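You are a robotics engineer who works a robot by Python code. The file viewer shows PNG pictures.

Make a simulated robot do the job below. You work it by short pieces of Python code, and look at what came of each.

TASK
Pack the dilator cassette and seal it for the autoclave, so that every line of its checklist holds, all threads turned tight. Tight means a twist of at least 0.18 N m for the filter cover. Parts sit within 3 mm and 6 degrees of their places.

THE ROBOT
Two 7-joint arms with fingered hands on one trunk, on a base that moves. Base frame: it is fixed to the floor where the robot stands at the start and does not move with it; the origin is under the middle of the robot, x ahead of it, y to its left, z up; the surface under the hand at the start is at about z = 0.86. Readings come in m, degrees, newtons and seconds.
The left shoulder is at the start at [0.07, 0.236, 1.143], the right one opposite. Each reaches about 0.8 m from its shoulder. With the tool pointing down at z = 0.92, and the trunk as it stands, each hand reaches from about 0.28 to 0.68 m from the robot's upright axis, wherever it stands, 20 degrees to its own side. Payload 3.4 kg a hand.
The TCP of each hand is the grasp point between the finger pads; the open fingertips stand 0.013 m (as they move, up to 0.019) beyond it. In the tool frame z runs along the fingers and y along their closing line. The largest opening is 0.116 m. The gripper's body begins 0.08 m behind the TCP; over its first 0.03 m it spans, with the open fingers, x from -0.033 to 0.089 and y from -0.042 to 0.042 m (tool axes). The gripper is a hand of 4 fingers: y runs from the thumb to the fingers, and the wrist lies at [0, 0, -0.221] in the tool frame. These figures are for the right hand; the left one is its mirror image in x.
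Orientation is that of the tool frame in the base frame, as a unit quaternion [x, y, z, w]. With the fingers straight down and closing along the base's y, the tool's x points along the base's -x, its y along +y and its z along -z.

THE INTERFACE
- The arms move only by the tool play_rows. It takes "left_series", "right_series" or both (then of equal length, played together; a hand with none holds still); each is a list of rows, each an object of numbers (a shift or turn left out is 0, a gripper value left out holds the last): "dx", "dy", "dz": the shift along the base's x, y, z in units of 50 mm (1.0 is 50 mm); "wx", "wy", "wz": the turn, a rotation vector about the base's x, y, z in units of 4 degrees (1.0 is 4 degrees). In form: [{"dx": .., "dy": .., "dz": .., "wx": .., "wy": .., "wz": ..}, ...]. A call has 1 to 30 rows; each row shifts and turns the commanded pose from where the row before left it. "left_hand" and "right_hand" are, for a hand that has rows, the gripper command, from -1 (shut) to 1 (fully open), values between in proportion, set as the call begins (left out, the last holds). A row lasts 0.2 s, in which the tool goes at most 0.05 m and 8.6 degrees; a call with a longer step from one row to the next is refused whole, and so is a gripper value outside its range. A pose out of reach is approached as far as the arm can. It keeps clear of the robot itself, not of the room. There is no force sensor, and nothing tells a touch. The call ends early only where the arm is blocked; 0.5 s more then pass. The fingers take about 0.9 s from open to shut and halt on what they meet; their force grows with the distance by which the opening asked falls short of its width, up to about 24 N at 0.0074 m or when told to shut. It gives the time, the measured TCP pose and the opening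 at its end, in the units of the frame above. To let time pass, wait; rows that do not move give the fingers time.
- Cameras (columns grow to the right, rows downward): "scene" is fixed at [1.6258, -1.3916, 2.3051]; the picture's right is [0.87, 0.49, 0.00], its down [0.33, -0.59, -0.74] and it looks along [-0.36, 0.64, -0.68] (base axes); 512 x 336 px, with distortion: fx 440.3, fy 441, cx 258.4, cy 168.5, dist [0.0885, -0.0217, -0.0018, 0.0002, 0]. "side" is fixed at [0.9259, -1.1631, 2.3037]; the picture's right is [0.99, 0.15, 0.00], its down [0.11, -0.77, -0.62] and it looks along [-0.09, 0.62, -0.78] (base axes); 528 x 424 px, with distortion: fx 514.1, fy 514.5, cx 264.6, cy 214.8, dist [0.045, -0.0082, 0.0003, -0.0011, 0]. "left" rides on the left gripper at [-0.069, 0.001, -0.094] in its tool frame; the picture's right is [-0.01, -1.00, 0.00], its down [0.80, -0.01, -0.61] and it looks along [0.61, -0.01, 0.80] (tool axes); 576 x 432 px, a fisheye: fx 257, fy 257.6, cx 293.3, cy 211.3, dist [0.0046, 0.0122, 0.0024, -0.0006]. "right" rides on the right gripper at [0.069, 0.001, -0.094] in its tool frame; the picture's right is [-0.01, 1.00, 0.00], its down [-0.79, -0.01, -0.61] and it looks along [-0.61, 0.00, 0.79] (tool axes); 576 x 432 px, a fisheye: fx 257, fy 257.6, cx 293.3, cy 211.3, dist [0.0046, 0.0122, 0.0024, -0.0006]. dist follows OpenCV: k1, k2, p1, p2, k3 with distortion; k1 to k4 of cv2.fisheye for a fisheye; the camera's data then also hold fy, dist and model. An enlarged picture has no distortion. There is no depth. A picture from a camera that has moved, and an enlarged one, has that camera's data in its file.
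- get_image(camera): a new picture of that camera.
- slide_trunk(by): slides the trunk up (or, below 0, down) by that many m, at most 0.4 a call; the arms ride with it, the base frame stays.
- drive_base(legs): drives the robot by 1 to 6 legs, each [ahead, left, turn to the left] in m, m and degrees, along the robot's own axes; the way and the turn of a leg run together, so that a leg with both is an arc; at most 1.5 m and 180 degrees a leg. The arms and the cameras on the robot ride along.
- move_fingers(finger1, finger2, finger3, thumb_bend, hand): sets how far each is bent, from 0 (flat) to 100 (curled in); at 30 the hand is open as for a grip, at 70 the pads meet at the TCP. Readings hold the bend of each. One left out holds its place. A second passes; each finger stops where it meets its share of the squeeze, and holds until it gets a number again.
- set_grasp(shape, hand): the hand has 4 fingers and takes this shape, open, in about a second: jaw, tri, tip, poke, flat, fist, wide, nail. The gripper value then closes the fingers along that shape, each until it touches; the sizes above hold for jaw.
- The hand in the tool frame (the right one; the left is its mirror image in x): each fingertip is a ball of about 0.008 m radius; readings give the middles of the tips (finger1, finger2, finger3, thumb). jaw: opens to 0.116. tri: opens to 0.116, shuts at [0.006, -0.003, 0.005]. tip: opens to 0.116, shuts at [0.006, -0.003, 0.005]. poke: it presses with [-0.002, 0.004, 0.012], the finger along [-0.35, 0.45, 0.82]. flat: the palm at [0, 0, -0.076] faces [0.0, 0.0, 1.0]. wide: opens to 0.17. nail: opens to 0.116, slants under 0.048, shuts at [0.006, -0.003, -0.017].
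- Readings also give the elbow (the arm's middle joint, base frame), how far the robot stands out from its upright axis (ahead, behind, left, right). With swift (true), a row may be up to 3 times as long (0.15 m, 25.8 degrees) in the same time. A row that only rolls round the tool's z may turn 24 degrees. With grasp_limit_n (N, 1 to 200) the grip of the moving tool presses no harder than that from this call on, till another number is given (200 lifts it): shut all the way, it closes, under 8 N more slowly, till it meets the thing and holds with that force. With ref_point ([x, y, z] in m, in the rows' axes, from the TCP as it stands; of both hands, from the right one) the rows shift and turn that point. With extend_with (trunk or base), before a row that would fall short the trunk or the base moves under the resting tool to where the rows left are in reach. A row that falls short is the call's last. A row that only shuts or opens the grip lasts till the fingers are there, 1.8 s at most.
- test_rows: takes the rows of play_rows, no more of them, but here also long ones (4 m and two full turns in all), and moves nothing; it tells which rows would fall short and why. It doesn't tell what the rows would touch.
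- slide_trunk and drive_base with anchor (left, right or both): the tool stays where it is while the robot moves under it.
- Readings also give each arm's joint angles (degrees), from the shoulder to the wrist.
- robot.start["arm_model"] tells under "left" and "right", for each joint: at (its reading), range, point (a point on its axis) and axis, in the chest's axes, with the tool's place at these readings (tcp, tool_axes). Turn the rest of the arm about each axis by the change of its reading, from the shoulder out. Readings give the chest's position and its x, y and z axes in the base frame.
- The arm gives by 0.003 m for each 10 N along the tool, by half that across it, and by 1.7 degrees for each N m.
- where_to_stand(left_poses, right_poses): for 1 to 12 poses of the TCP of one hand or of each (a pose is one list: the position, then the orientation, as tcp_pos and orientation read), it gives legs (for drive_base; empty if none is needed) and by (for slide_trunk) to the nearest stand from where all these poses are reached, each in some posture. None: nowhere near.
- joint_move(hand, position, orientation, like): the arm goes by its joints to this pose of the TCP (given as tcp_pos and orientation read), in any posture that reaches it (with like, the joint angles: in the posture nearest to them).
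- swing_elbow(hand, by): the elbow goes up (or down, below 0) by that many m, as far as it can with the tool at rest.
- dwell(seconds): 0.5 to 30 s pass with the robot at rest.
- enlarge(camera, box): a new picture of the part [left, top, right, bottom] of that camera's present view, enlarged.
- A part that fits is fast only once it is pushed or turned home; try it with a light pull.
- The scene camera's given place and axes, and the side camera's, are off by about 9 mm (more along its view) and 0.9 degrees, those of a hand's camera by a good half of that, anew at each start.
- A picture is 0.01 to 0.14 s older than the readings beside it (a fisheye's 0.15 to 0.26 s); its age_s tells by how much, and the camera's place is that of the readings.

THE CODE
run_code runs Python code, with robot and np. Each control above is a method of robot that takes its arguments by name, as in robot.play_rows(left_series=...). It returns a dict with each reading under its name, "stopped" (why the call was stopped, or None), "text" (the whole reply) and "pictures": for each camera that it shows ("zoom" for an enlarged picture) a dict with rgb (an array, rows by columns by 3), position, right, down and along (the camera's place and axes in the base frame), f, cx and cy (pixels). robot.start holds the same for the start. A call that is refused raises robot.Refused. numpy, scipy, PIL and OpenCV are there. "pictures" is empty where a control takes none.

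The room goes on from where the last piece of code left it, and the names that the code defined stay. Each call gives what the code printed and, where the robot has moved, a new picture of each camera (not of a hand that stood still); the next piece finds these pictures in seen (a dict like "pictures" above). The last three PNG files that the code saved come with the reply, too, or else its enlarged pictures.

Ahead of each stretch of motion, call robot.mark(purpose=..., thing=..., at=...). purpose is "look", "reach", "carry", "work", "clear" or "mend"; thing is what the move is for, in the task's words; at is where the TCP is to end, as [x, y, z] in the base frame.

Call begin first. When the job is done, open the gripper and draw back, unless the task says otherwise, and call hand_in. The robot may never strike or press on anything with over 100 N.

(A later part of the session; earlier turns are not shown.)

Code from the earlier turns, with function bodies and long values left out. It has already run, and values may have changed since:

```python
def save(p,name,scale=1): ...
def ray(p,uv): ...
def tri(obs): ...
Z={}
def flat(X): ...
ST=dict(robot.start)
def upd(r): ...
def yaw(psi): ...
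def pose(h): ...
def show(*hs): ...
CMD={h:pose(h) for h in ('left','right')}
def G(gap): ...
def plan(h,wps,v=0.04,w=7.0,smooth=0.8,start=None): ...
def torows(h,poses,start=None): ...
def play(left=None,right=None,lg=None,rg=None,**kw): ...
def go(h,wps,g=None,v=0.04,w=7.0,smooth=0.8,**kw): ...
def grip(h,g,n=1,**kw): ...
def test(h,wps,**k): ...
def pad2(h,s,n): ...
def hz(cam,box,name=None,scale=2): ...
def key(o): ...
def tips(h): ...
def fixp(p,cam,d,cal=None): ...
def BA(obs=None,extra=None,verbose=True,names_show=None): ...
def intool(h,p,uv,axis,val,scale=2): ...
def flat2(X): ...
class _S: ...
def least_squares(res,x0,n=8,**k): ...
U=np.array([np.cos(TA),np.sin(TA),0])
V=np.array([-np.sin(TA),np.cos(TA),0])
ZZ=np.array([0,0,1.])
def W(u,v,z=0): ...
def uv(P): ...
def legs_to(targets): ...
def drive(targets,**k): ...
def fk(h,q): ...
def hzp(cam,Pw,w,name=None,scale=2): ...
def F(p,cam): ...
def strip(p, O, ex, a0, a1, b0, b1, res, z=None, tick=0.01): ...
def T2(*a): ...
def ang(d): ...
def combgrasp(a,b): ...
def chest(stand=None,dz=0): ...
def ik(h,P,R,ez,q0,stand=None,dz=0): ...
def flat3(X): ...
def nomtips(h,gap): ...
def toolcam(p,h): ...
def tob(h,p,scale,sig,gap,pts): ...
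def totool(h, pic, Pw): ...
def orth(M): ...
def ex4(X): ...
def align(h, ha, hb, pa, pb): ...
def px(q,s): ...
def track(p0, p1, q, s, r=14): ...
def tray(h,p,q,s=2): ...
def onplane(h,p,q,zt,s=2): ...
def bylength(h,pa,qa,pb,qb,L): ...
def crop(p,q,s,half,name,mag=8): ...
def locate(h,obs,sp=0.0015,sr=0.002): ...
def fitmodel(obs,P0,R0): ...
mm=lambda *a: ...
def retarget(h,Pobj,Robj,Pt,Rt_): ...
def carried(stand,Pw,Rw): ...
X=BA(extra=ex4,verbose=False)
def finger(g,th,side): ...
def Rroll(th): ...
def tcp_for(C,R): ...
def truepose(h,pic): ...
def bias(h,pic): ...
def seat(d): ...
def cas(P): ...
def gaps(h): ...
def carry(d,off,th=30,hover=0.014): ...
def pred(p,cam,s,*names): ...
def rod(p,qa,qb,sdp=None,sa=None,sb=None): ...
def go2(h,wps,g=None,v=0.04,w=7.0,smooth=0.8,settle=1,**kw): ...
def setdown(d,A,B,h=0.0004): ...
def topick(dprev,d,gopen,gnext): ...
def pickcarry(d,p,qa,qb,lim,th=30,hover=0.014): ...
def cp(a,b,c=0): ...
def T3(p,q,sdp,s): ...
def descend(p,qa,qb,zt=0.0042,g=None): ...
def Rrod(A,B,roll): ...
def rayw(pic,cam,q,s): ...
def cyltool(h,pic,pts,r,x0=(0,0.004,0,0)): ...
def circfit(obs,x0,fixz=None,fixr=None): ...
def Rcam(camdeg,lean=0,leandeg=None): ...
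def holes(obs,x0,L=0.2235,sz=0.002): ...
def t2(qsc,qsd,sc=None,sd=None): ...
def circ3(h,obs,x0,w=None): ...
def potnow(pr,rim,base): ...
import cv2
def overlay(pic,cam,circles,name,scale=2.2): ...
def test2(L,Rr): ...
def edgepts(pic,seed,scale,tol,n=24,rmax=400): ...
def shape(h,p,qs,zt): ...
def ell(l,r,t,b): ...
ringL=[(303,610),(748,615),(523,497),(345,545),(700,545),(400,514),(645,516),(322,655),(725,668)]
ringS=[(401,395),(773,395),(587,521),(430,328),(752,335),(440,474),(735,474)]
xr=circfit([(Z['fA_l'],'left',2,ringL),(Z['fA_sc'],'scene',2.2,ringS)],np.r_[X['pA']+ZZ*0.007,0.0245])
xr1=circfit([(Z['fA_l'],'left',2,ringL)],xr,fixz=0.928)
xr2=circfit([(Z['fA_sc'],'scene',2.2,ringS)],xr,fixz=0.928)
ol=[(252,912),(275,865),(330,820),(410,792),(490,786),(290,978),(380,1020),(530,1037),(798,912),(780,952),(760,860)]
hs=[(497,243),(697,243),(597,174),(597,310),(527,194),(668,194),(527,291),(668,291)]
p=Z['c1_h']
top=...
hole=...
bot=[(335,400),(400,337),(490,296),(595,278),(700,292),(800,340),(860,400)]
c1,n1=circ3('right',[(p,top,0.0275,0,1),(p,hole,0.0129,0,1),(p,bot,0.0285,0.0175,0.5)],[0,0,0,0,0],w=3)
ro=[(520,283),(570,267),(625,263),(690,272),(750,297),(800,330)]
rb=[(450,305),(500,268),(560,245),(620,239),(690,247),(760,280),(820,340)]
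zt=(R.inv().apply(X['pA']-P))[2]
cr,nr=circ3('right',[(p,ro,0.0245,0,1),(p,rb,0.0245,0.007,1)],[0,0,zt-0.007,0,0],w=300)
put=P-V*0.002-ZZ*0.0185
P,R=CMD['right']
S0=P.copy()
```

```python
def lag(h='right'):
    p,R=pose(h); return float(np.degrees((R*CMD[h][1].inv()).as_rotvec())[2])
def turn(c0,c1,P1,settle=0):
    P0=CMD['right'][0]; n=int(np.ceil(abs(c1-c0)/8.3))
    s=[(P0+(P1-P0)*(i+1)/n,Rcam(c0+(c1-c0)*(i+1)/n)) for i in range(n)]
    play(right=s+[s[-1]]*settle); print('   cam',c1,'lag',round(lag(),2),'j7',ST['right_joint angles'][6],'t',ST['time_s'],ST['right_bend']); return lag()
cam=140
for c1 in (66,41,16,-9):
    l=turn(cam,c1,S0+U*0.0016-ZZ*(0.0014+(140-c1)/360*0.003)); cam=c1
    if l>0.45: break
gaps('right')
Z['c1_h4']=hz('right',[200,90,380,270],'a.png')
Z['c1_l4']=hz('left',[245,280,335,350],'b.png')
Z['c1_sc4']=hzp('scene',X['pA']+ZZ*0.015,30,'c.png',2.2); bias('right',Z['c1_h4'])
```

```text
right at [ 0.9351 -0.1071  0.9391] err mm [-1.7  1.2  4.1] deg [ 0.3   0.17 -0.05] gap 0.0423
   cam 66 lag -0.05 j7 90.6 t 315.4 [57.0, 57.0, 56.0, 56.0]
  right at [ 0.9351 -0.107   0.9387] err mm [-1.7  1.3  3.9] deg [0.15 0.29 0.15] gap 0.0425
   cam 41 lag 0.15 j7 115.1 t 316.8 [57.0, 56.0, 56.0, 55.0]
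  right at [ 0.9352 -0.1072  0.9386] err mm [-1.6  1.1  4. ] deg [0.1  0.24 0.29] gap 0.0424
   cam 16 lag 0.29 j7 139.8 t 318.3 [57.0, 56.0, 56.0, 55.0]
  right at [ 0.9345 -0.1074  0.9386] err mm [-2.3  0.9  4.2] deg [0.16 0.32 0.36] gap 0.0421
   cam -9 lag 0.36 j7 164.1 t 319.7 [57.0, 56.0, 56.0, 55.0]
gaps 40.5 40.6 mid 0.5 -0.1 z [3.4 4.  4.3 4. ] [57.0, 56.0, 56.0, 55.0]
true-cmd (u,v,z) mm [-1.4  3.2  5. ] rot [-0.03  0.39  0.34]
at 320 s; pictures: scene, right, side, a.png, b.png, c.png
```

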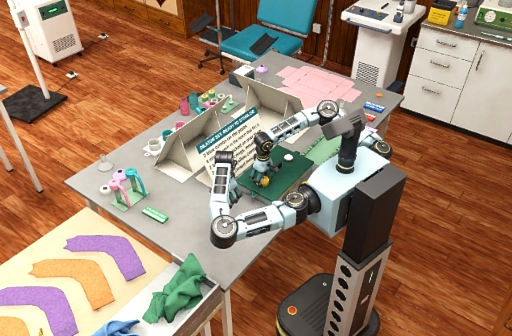

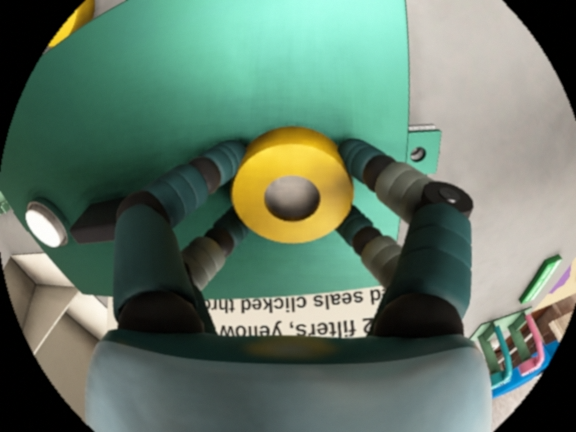

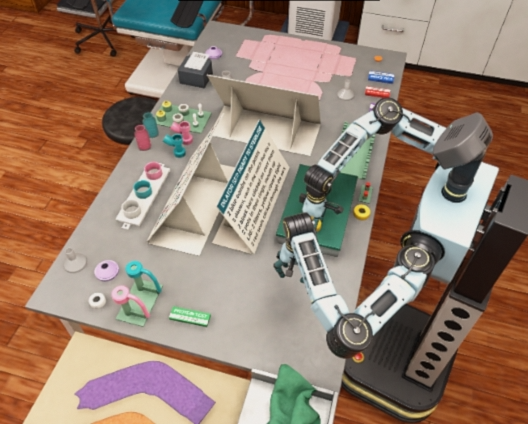

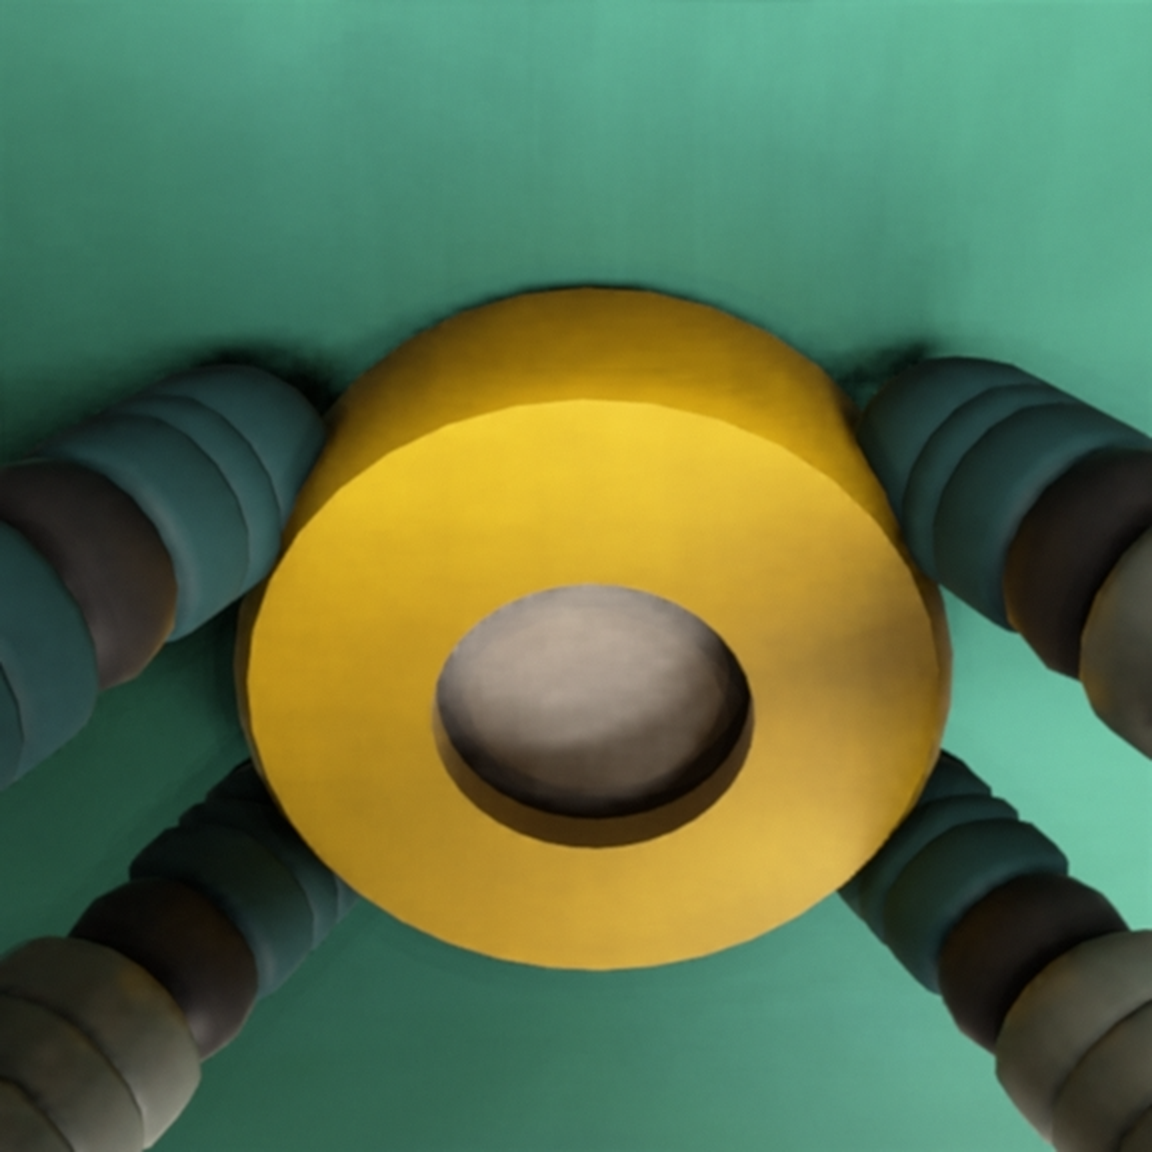

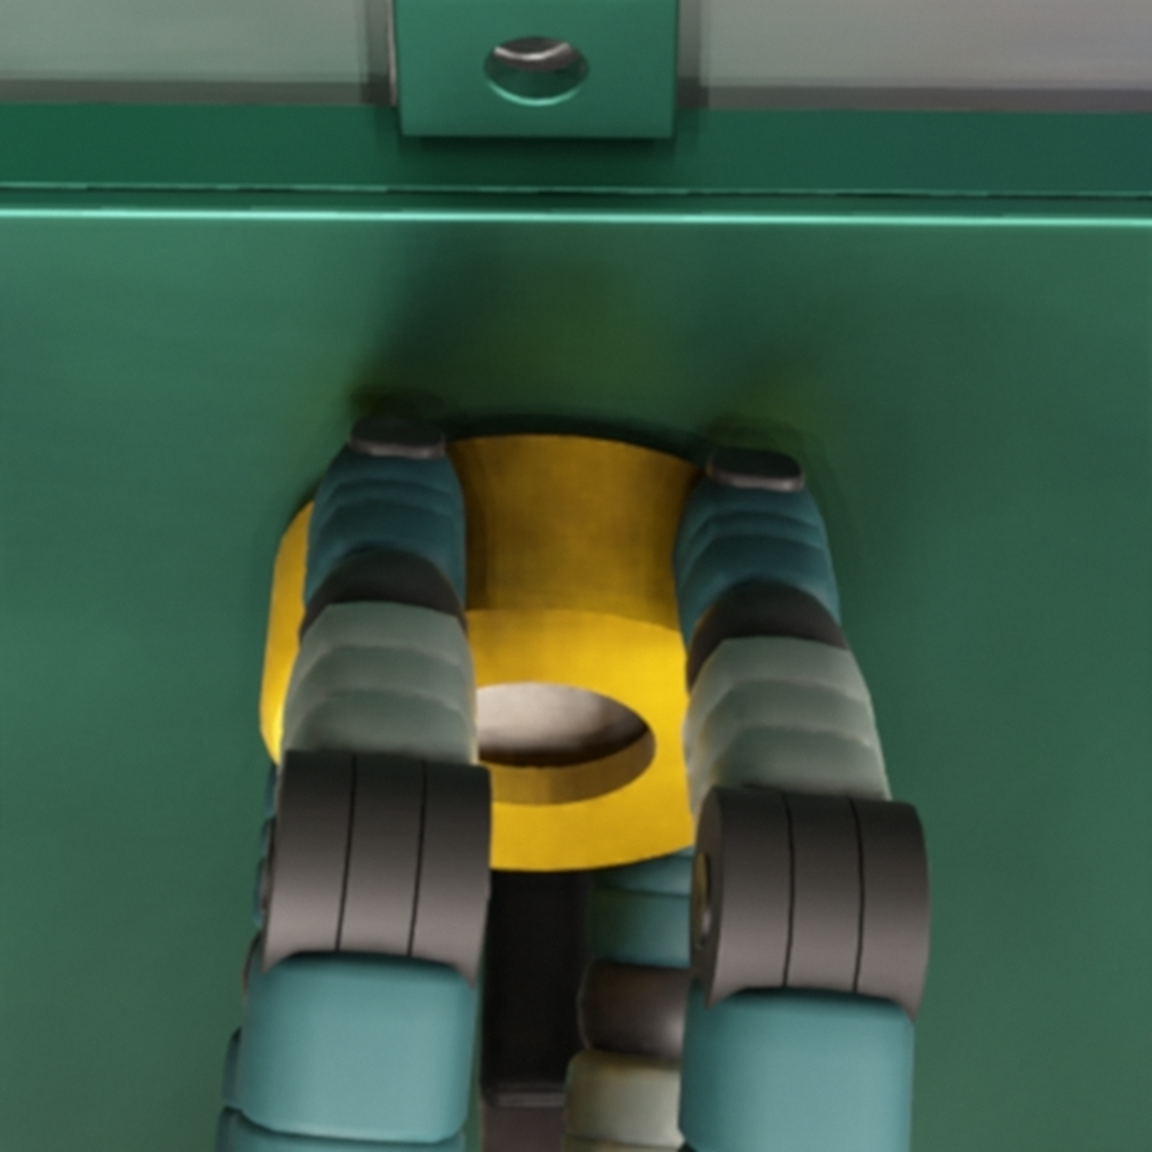

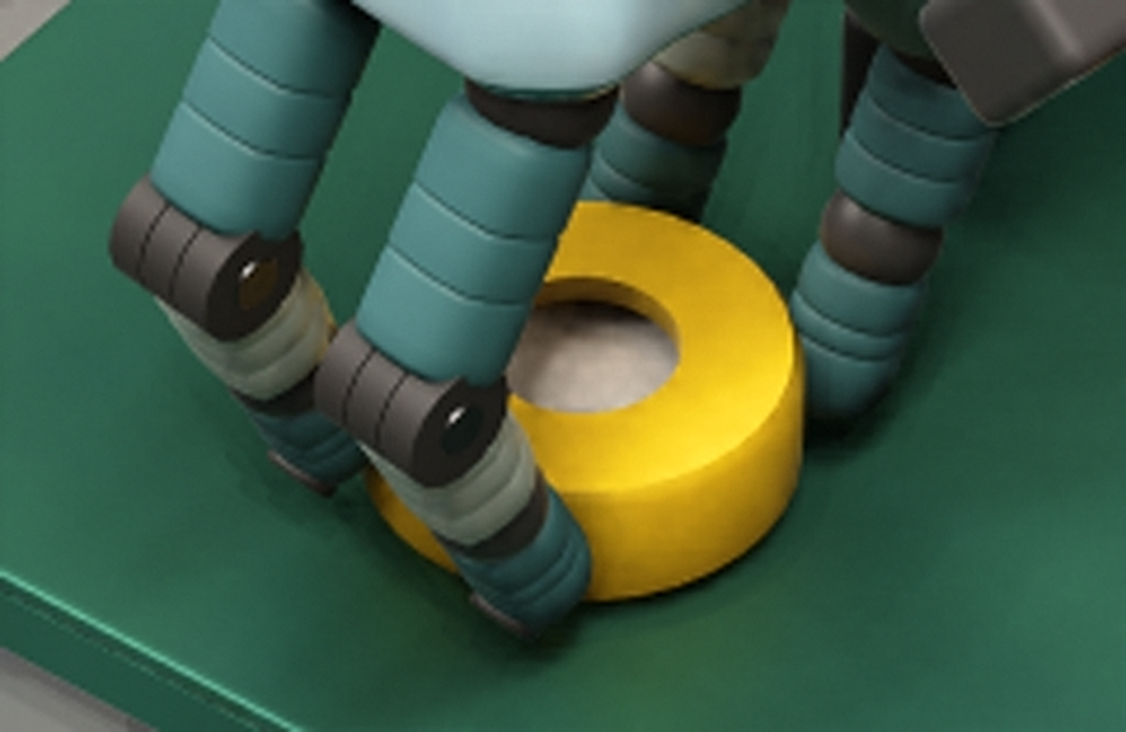

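```python
print(ST["right joints allow a turn about the tool's z of"])
P=CMD['right'][0]
s=[(P,Rcam(-9-3*(i+1))) for i in range(10)]
r=robot.test_rows(right_series=torows('right',s)); print(r['text'][:700])
Z['yaw_a']=hz('right',[380,90,470,180],'a.png')
```

```text
[10.0, -330.0]
every row is in reach
right fingertips at the last pose, as now bent (base frame): [[0.929, -0.14, 0.929], [0.902, -0.112, 0.929], [0.943, -0.074, 0.929], [0.969, -0.102, 0.929]]
at 320 s; pictures: scene, side, a.png
```

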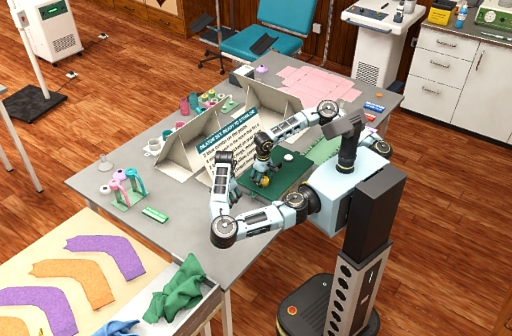

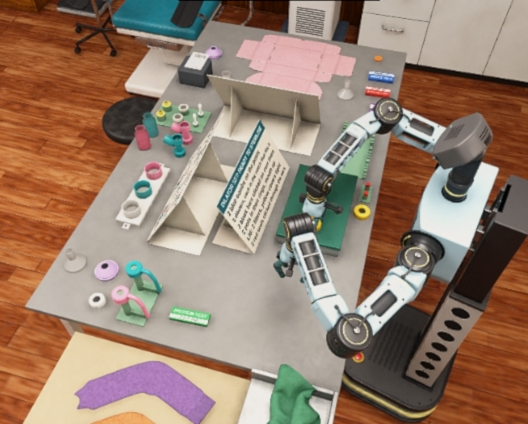

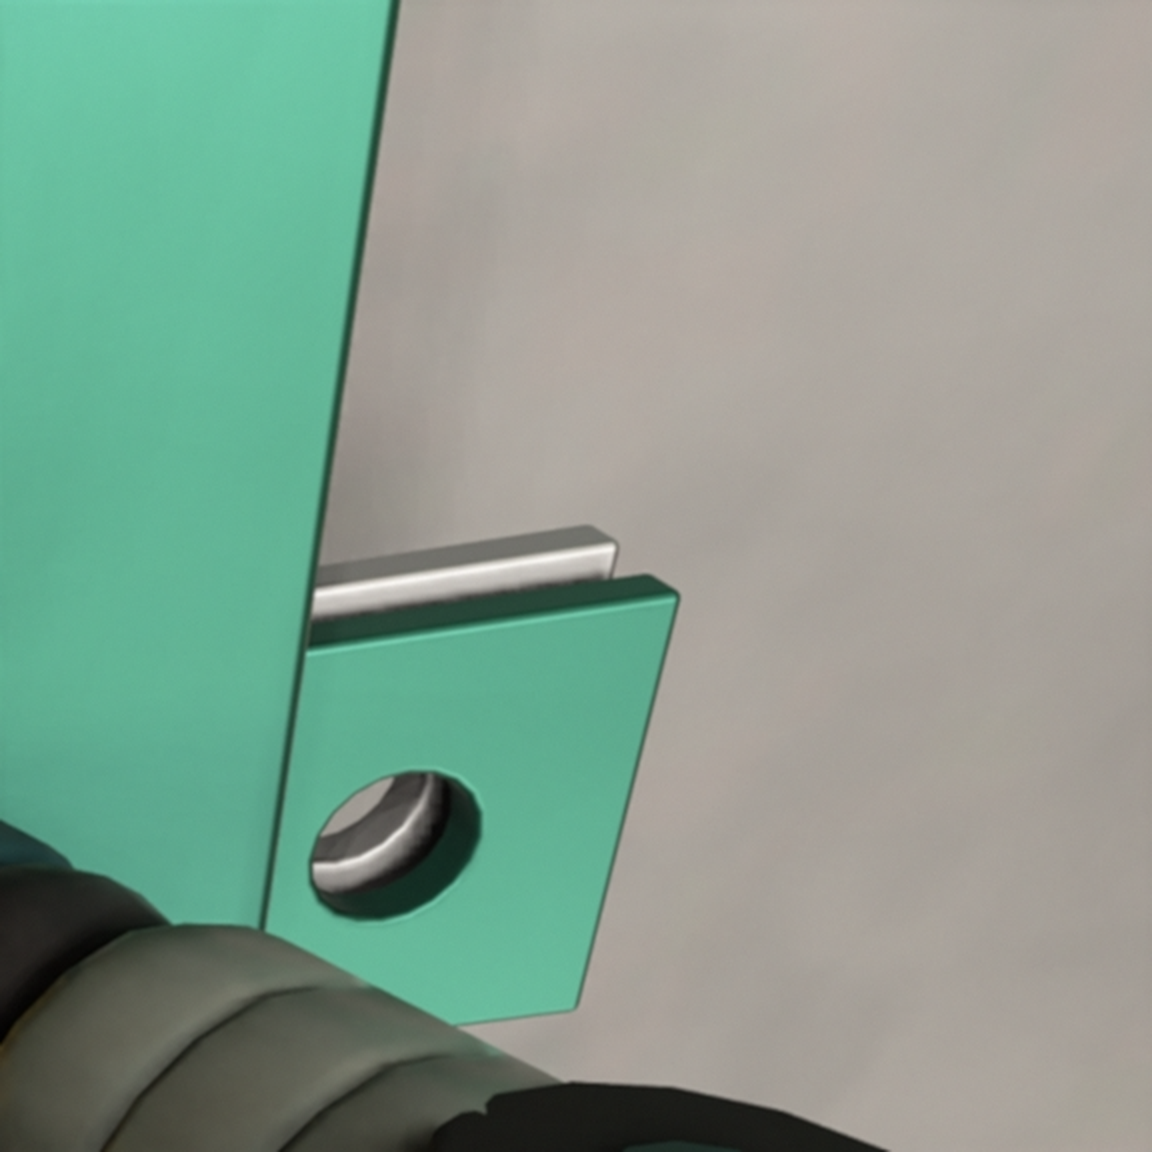

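```python
ya=hz('right',[150,280,420,345],'a.png'); yb=robot.get_image(camera='right')['pictures']['right']
P,R=CMD['right']
play(right=[(P+ZZ*0.0015,R),(P+ZZ*0.003,R),(P+ZZ*0.003,R)],rg=G(0.054)); print(lag())
yc=hz('right',[150,280,420,345],'b.png'); yd=robot.get_image(camera='right')['pictures']['right']; bias('right',yc)
def relpose(a,b,mask=None):
    """pixel flow between two pictures"""
    A=cv2.cvtColor(a['rgb'],cv2.COLOR_RGB2GRAY); B=cv2.cvtColor(b['rgb'],cv2.COLOR_RGB2GRAY)
    p0=cv2.goodFeaturesToTrack(A,300,0.02,6,mask=mask); p1,st,er=cv2.calcOpticalFlowPyrLK(A,B,p0,None,winSize=(15,15),maxLevel=2)
    k=st.ravel()==1; return p0[k,0],p1[k,0]
m=np.zeros(yb['rgb'].shape[:2],np.uint8); m[255:410,478:560]=255; m[255:380,25:105]=255; m[292:330,200:375]=255
p0,p1=relpose(yb,yd,m)
f=F(yb,'right'); d0=ray(f,p0); d1=ray(f,p1)
az=np.degrees(np.arctan2(d0[:,1],d0[:,0])-np.arctan2(d1[:,1],d1[:,0])); az=(az+180)%360-180
for nm,k in (('right',p0[:,0]>470),('left',p0[:,0]<110),('mid',(p0[:,0]>190)&(p0[:,0]<380))): print(nm,k.sum(),np.median(az[k]).round(3),np.std(az[k]).round(3))
```

```text
right at [ 0.9347 -0.1071  0.9351] err mm [-2.1  1.2 -2.3] deg [0.16 0.32 0.25] gap 0.0535
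0.24821351916400697
true-cmd (u,v,z) mm [-0.9  3.2  1. ] rot [0.07 0.28 0.23]
right 62 -0.333 0.245
left 9 -0.277 0.218
mid 56 -0.206 0.345
at 321 s; pictures: scene, right, side, a.png, b.png
```

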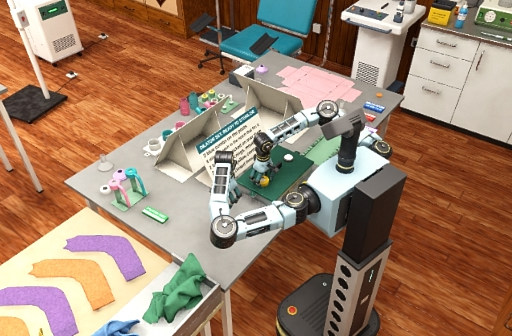

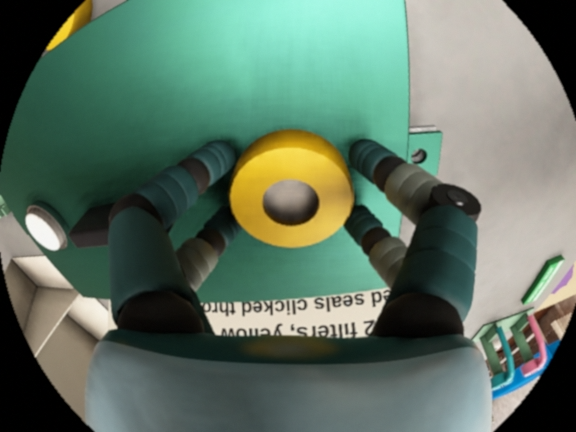

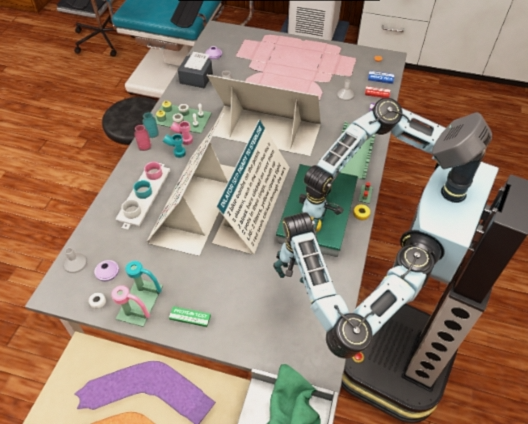

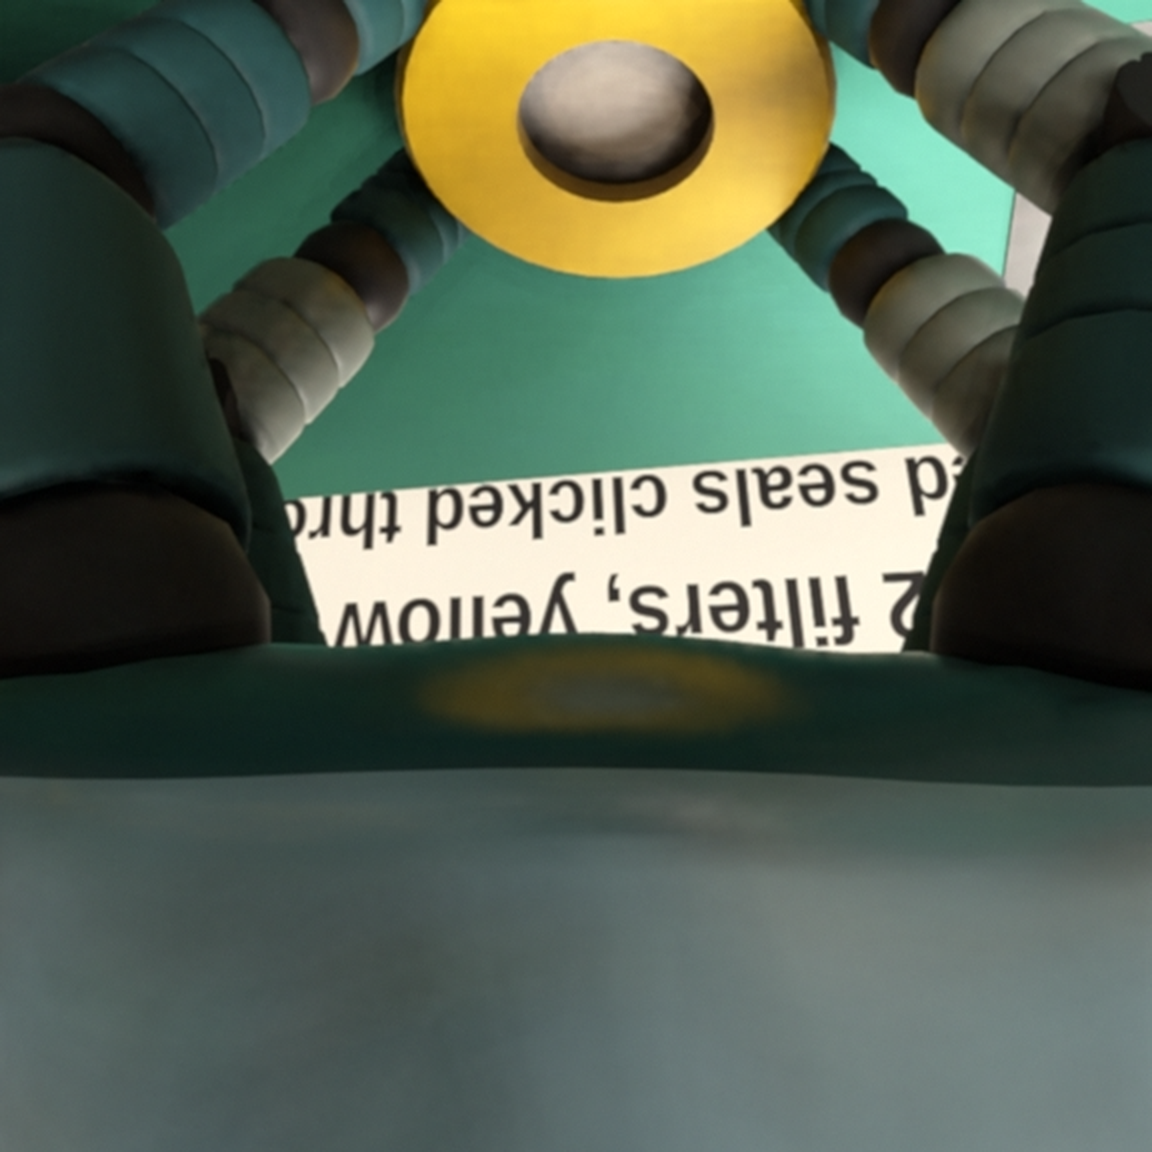

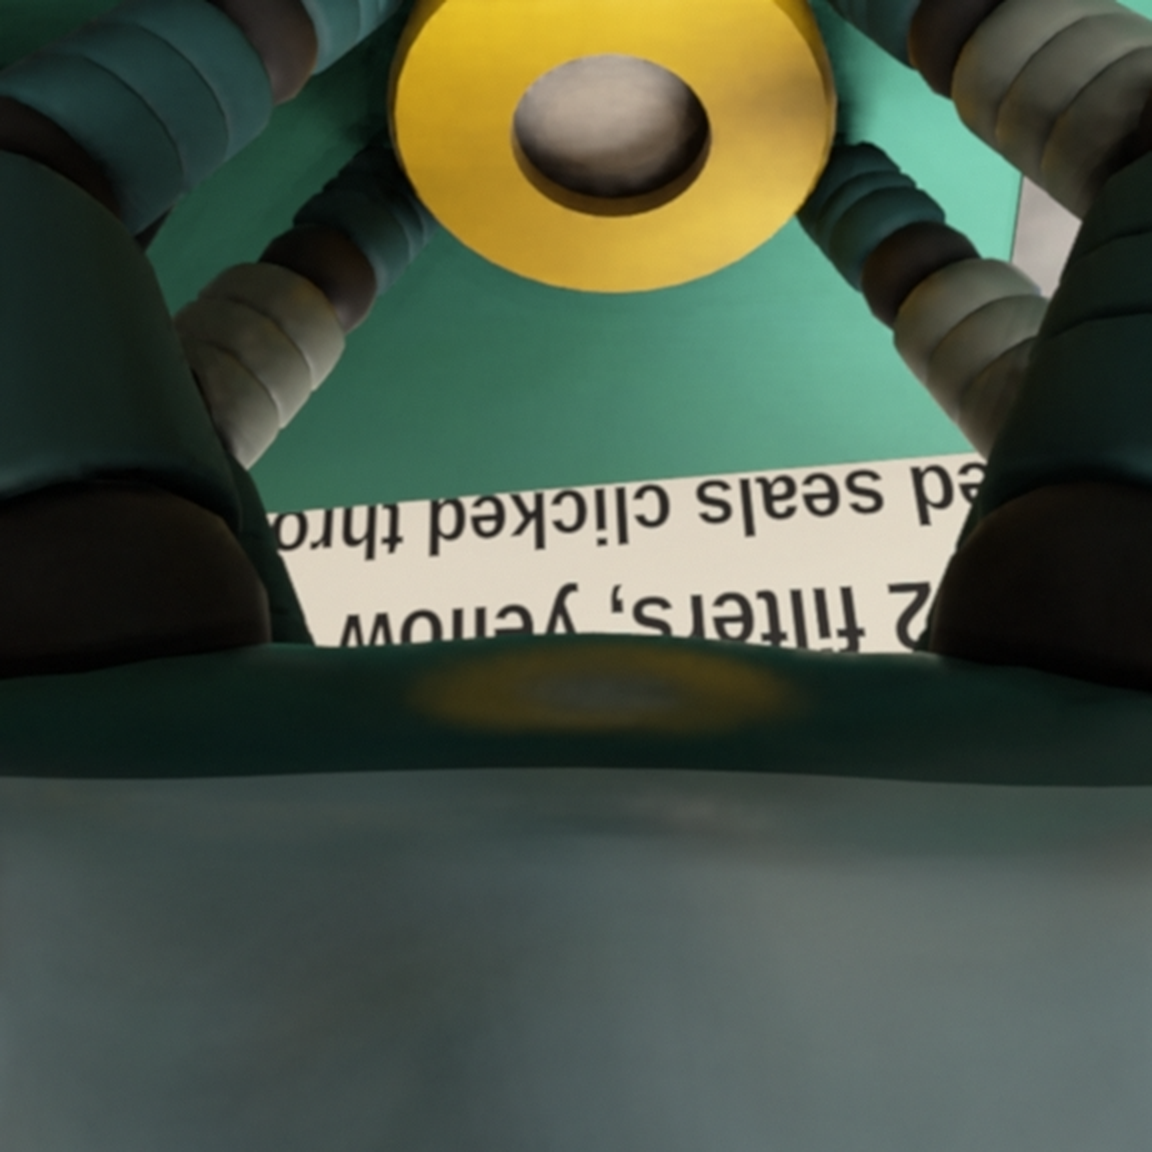

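```python
P,R=CMD['right']
angs=[-9+a for a in (10,30,52,74,96,118,140,160,174,179)]
play(right=[(P,Rcam(a)) for a in angs]); print('lag',lag())
pp=hz('right',[200,90,380,270],'a.png'); bias('right',pp)
grip('right',-1,n=1,grasp_limit_n=16); gaps('right'); print('lag',lag())
Z['c1_l5']=hz('left',[245,280,335,350],'b.png')
Z['c1_h5']=hz('right',[200,90,380,270],'c.png')
```

```text
right at [ 0.9349 -0.1072  0.9348] err mm [-1.9  1.1 -2.6] deg [-0.02 -0.11  0.08] gap 0.0536
lag 0.08114133489211503
true-cmd (u,v,z) mm [-1.9  1.7 -0. ] rot [-0.02 -0.1   0.19]
  right at [ 0.9358 -0.1069  0.936 ] err mm [-1.   1.4 -1.4] deg [-0.02 -0.11  0.08] gap 0.0415
gaps 43.5 38.5 mid 0.3 -0.8 z [4.5 5.1 5.4 4.1] [55.0, 57.0, 56.0, 55.0]
lag 0.08114133489211503
at 325 s; pictures: scene, right, side, a.png, b.png, c.png
```

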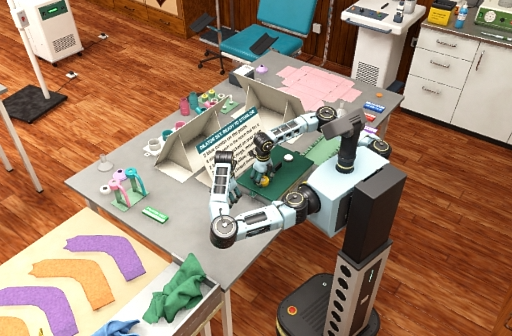

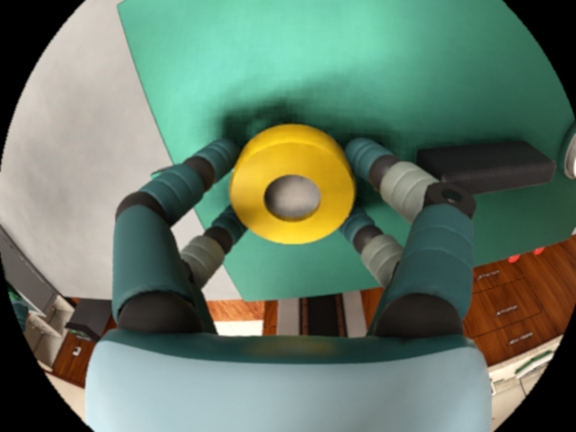

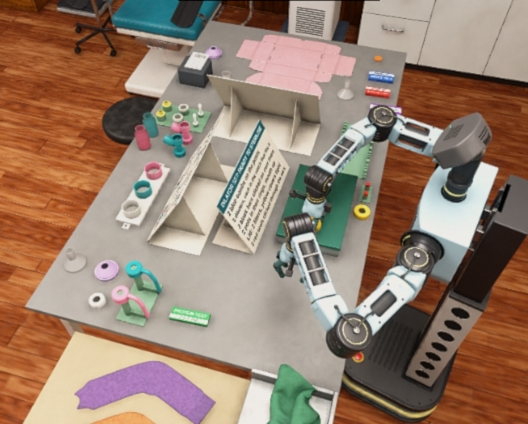

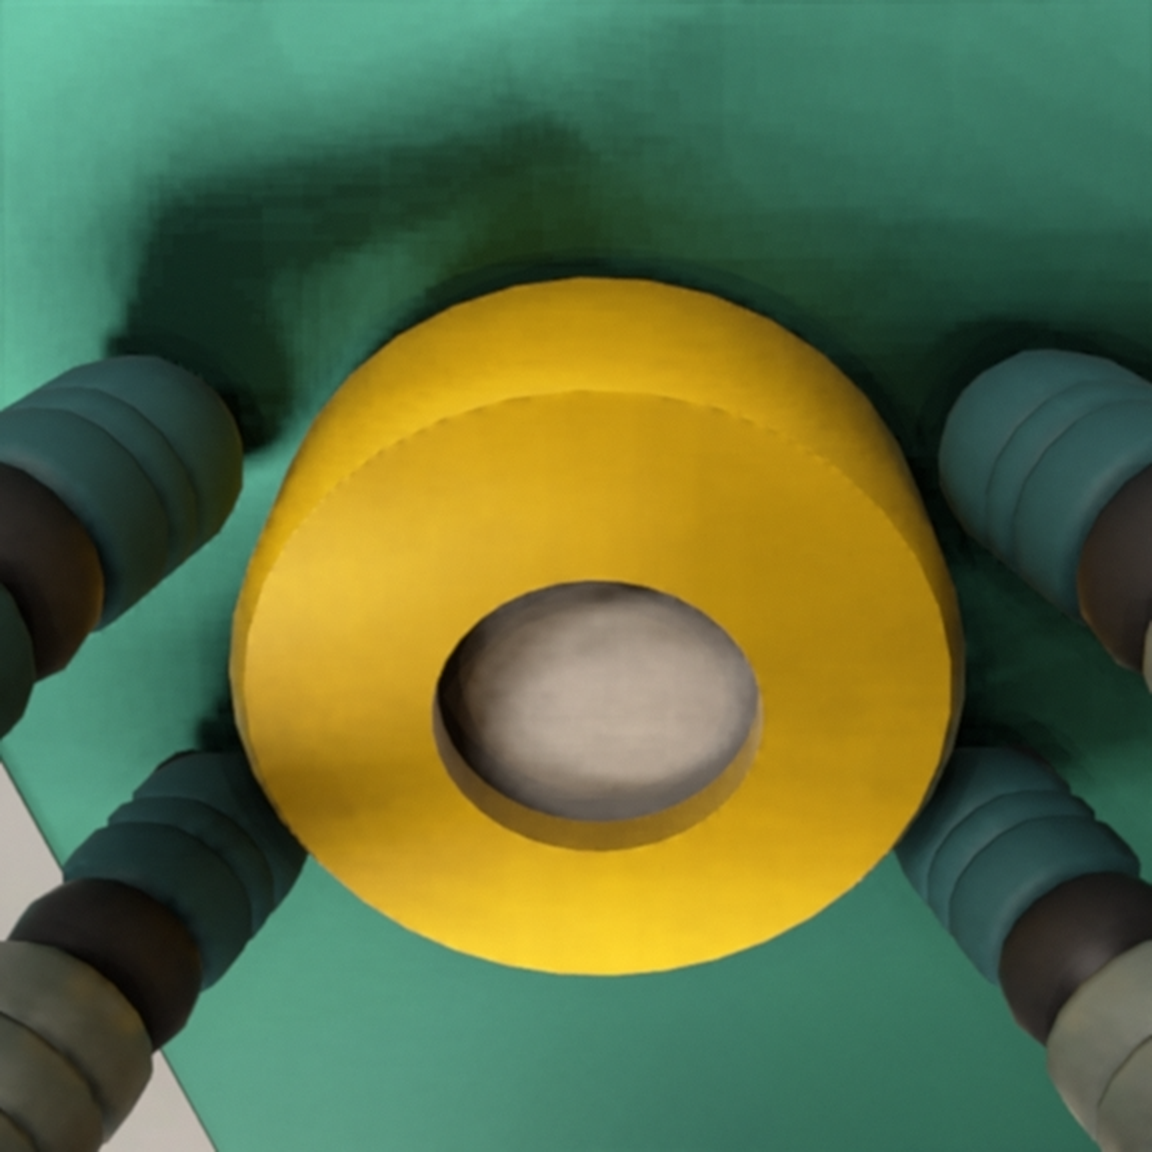

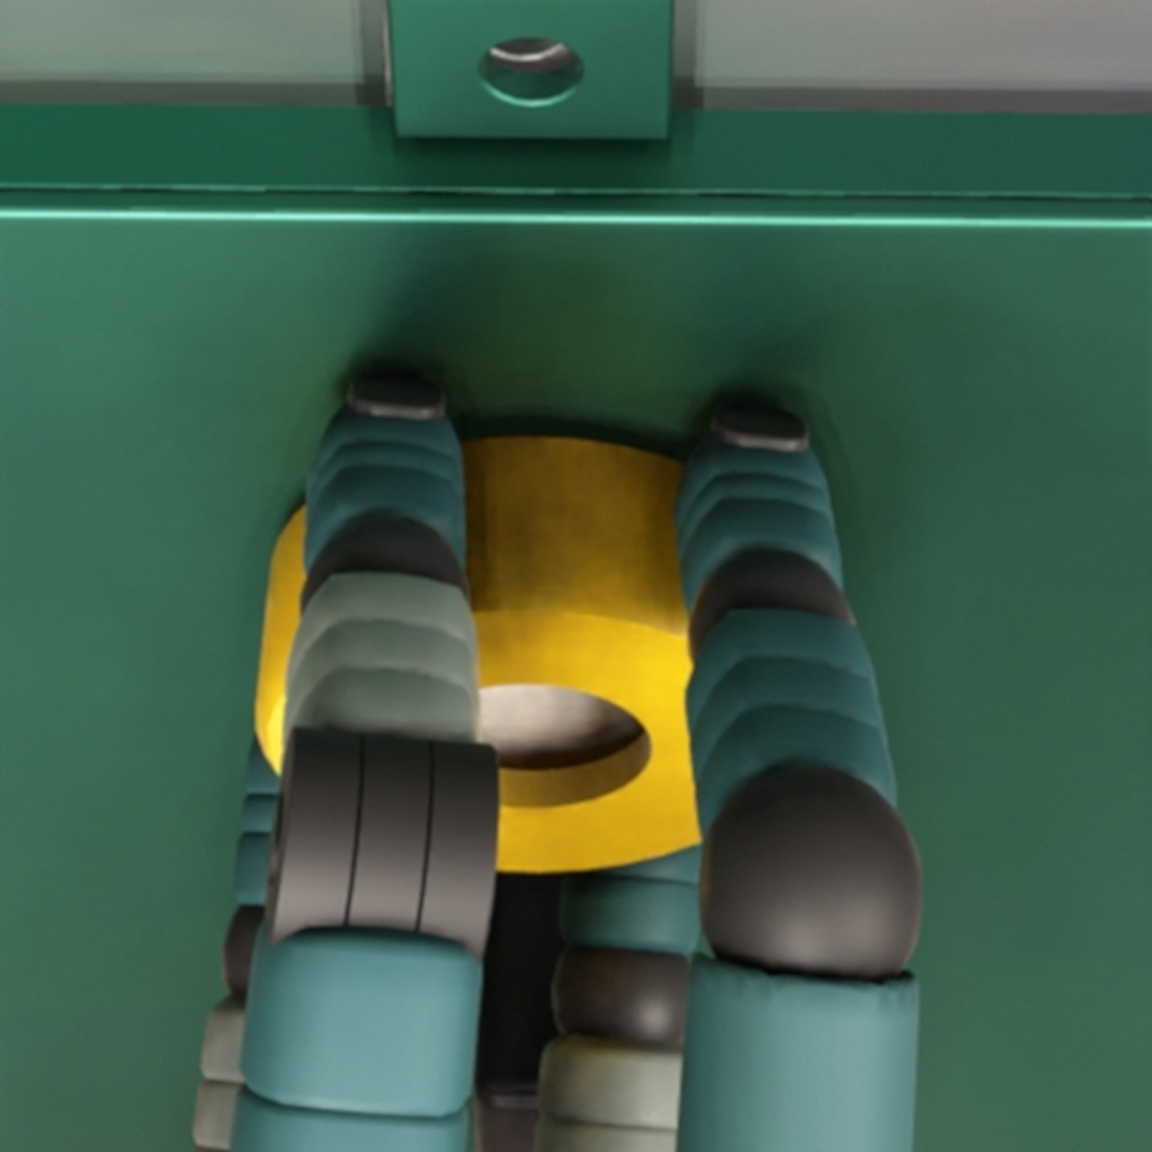

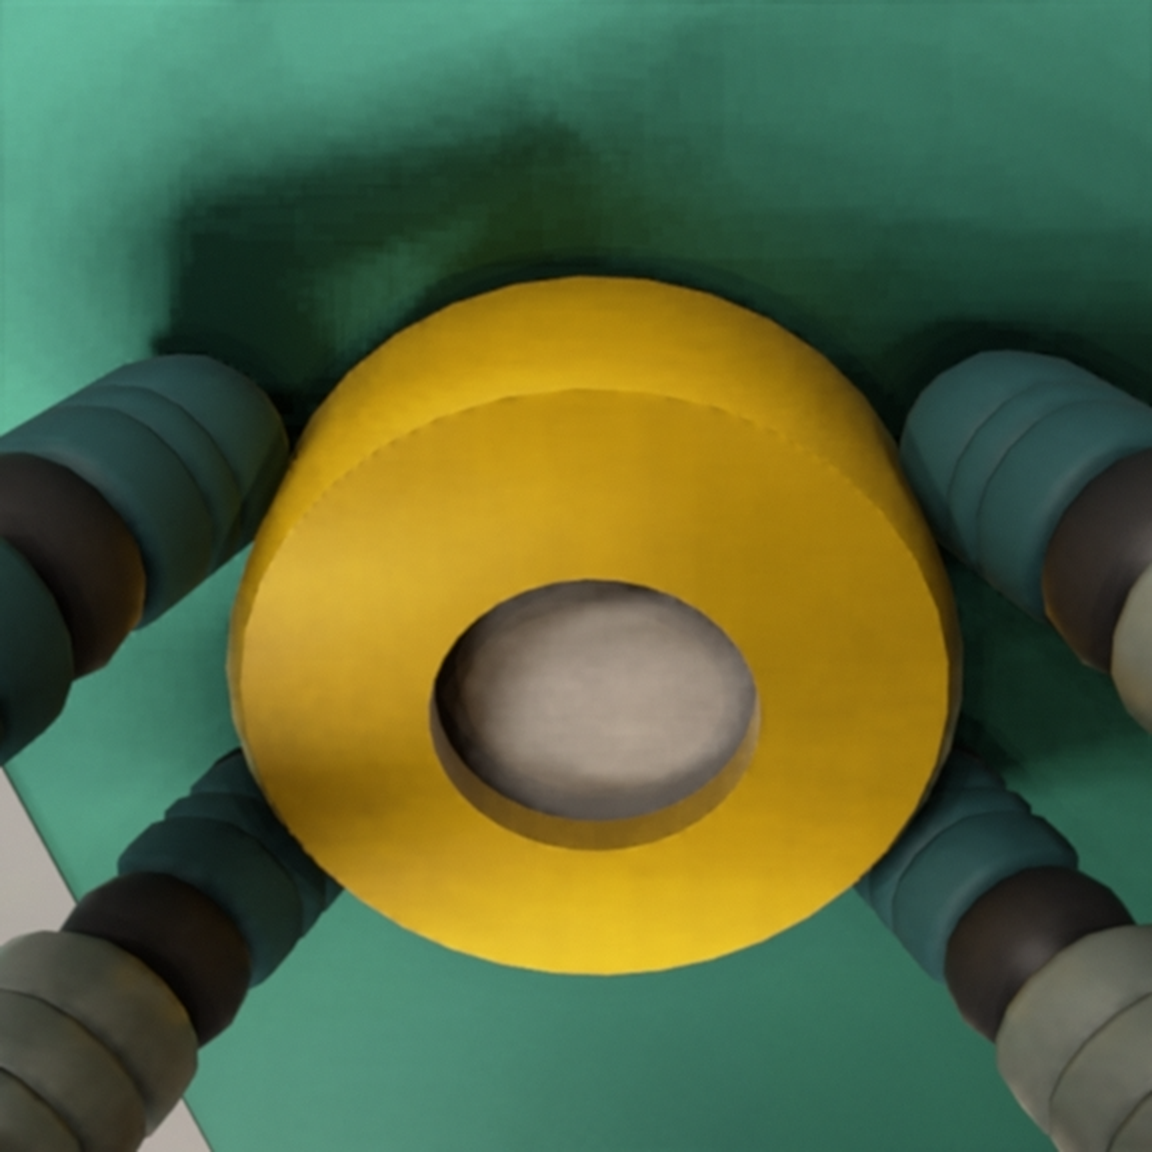

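```python
def yrow(pic,x0=500,x1=580):
    im=pic['rgb'].astype(float); y=im[:,x0//2:x1//2].mean(1); s=y[:,0]-y[:,2]; s=s[150:300]; i=np.argmax(s>25); return 2*(150+i-1+(25-s[i-1])/(s[i]-s[i-1]))
def lidrow(pic):
    im=pic['rgb'].astype(float); g=im[95:120,200:330,1].mean(1); w=np.clip(g-np.percentile(g,70),0,None); return 2*(95+(w*np.arange(len(g))).sum()/w.sum())
for k in ('c1_l2','c1_l3','c1_l4','c1_l5'): print(k,round(yrow(Z[k],470,500),1),round(lidrow(Z[k]),1))
S1=CMD['right'][0].copy(); cam=170; LOG=[]
for c1 in (145,120,95,70):
    l=turn(cam,c1,S1+U*0.0008-ZZ*(0.002+(170-c1)/360*0.003)); cam=c1
    pl_=hz('left',[245,280,335,350]); LOG.append((c1,l,pl_)); print('   rows',round(yrow(pl_,470,500),1),round(lidrow(pl_),1))
    if l>0.6: break
save(pl_,'b.png',2); gaps('right')
Z['c1_h6']=hz('right',[200,90,380,270],'a.png'); bias('right',Z['c1_h6'])
Z['c1_sc6']=hzp('scene',X['pA']+ZZ*0.015,30,'c.png',2.2)
```

```text
c1_l2 459.9 218.3
c1_l3 443.2 215.3
c1_l4 435.2 216.2
c1_l5 437.1 217.4
  right at [ 0.936  -0.1071  0.9353] err mm [-1.6  1.3  0.1] deg [ 0.06 -0.15 -0.02] gap 0.042
   cam 145 lag -0.02 j7 12.7 t 326.1 [55.0, 57.0, 57.0, 55.0]
   rows 296.6 224.2
  right at [ 0.9356 -0.1074  0.9351] err mm [-2.   1.   0.2] deg [ 0.03 -0.16  0.13] gap 0.042
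   cam 120 lag 0.13 j7 37.3 t 327.4 [55.0, 57.0, 57.0, 55.0]
   rows 434.7 223.4
  right at [ 0.9353 -0.1073  0.9344] err mm [-2.3  1.1 -0.3] deg [-0.09 -0.24  0.29] gap 0.042
   cam 95 lag 0.29 j7 61.9 t 328.7 [55.0, 57.0, 57.0, 55.0]
   rows 432.9 223.9
  right at [ 0.9352 -0.1069  0.9342] err mm [-2.4  1.5 -0.3] deg [-0.04 -0.16 -0.1 ] gap 0.0417
   cam 70 lag -0.1 j7 86.9 t 330.1 [55.0, 57.0, 57.0, 55.0]
   rows 431.1 224.1
gaps 42.4 38.0 mid 1.3 0.1 z [3.  4.3 4.5 3.6] [55.0, 57.0, 57.0, 55.0]
true-cmd (u,v,z) mm [-2.5  1.7  0.1] rot [-0.07 -0.12 -0.18]
at 330 s; pictures: scene, right, side, b.png, a.png, c.png
```

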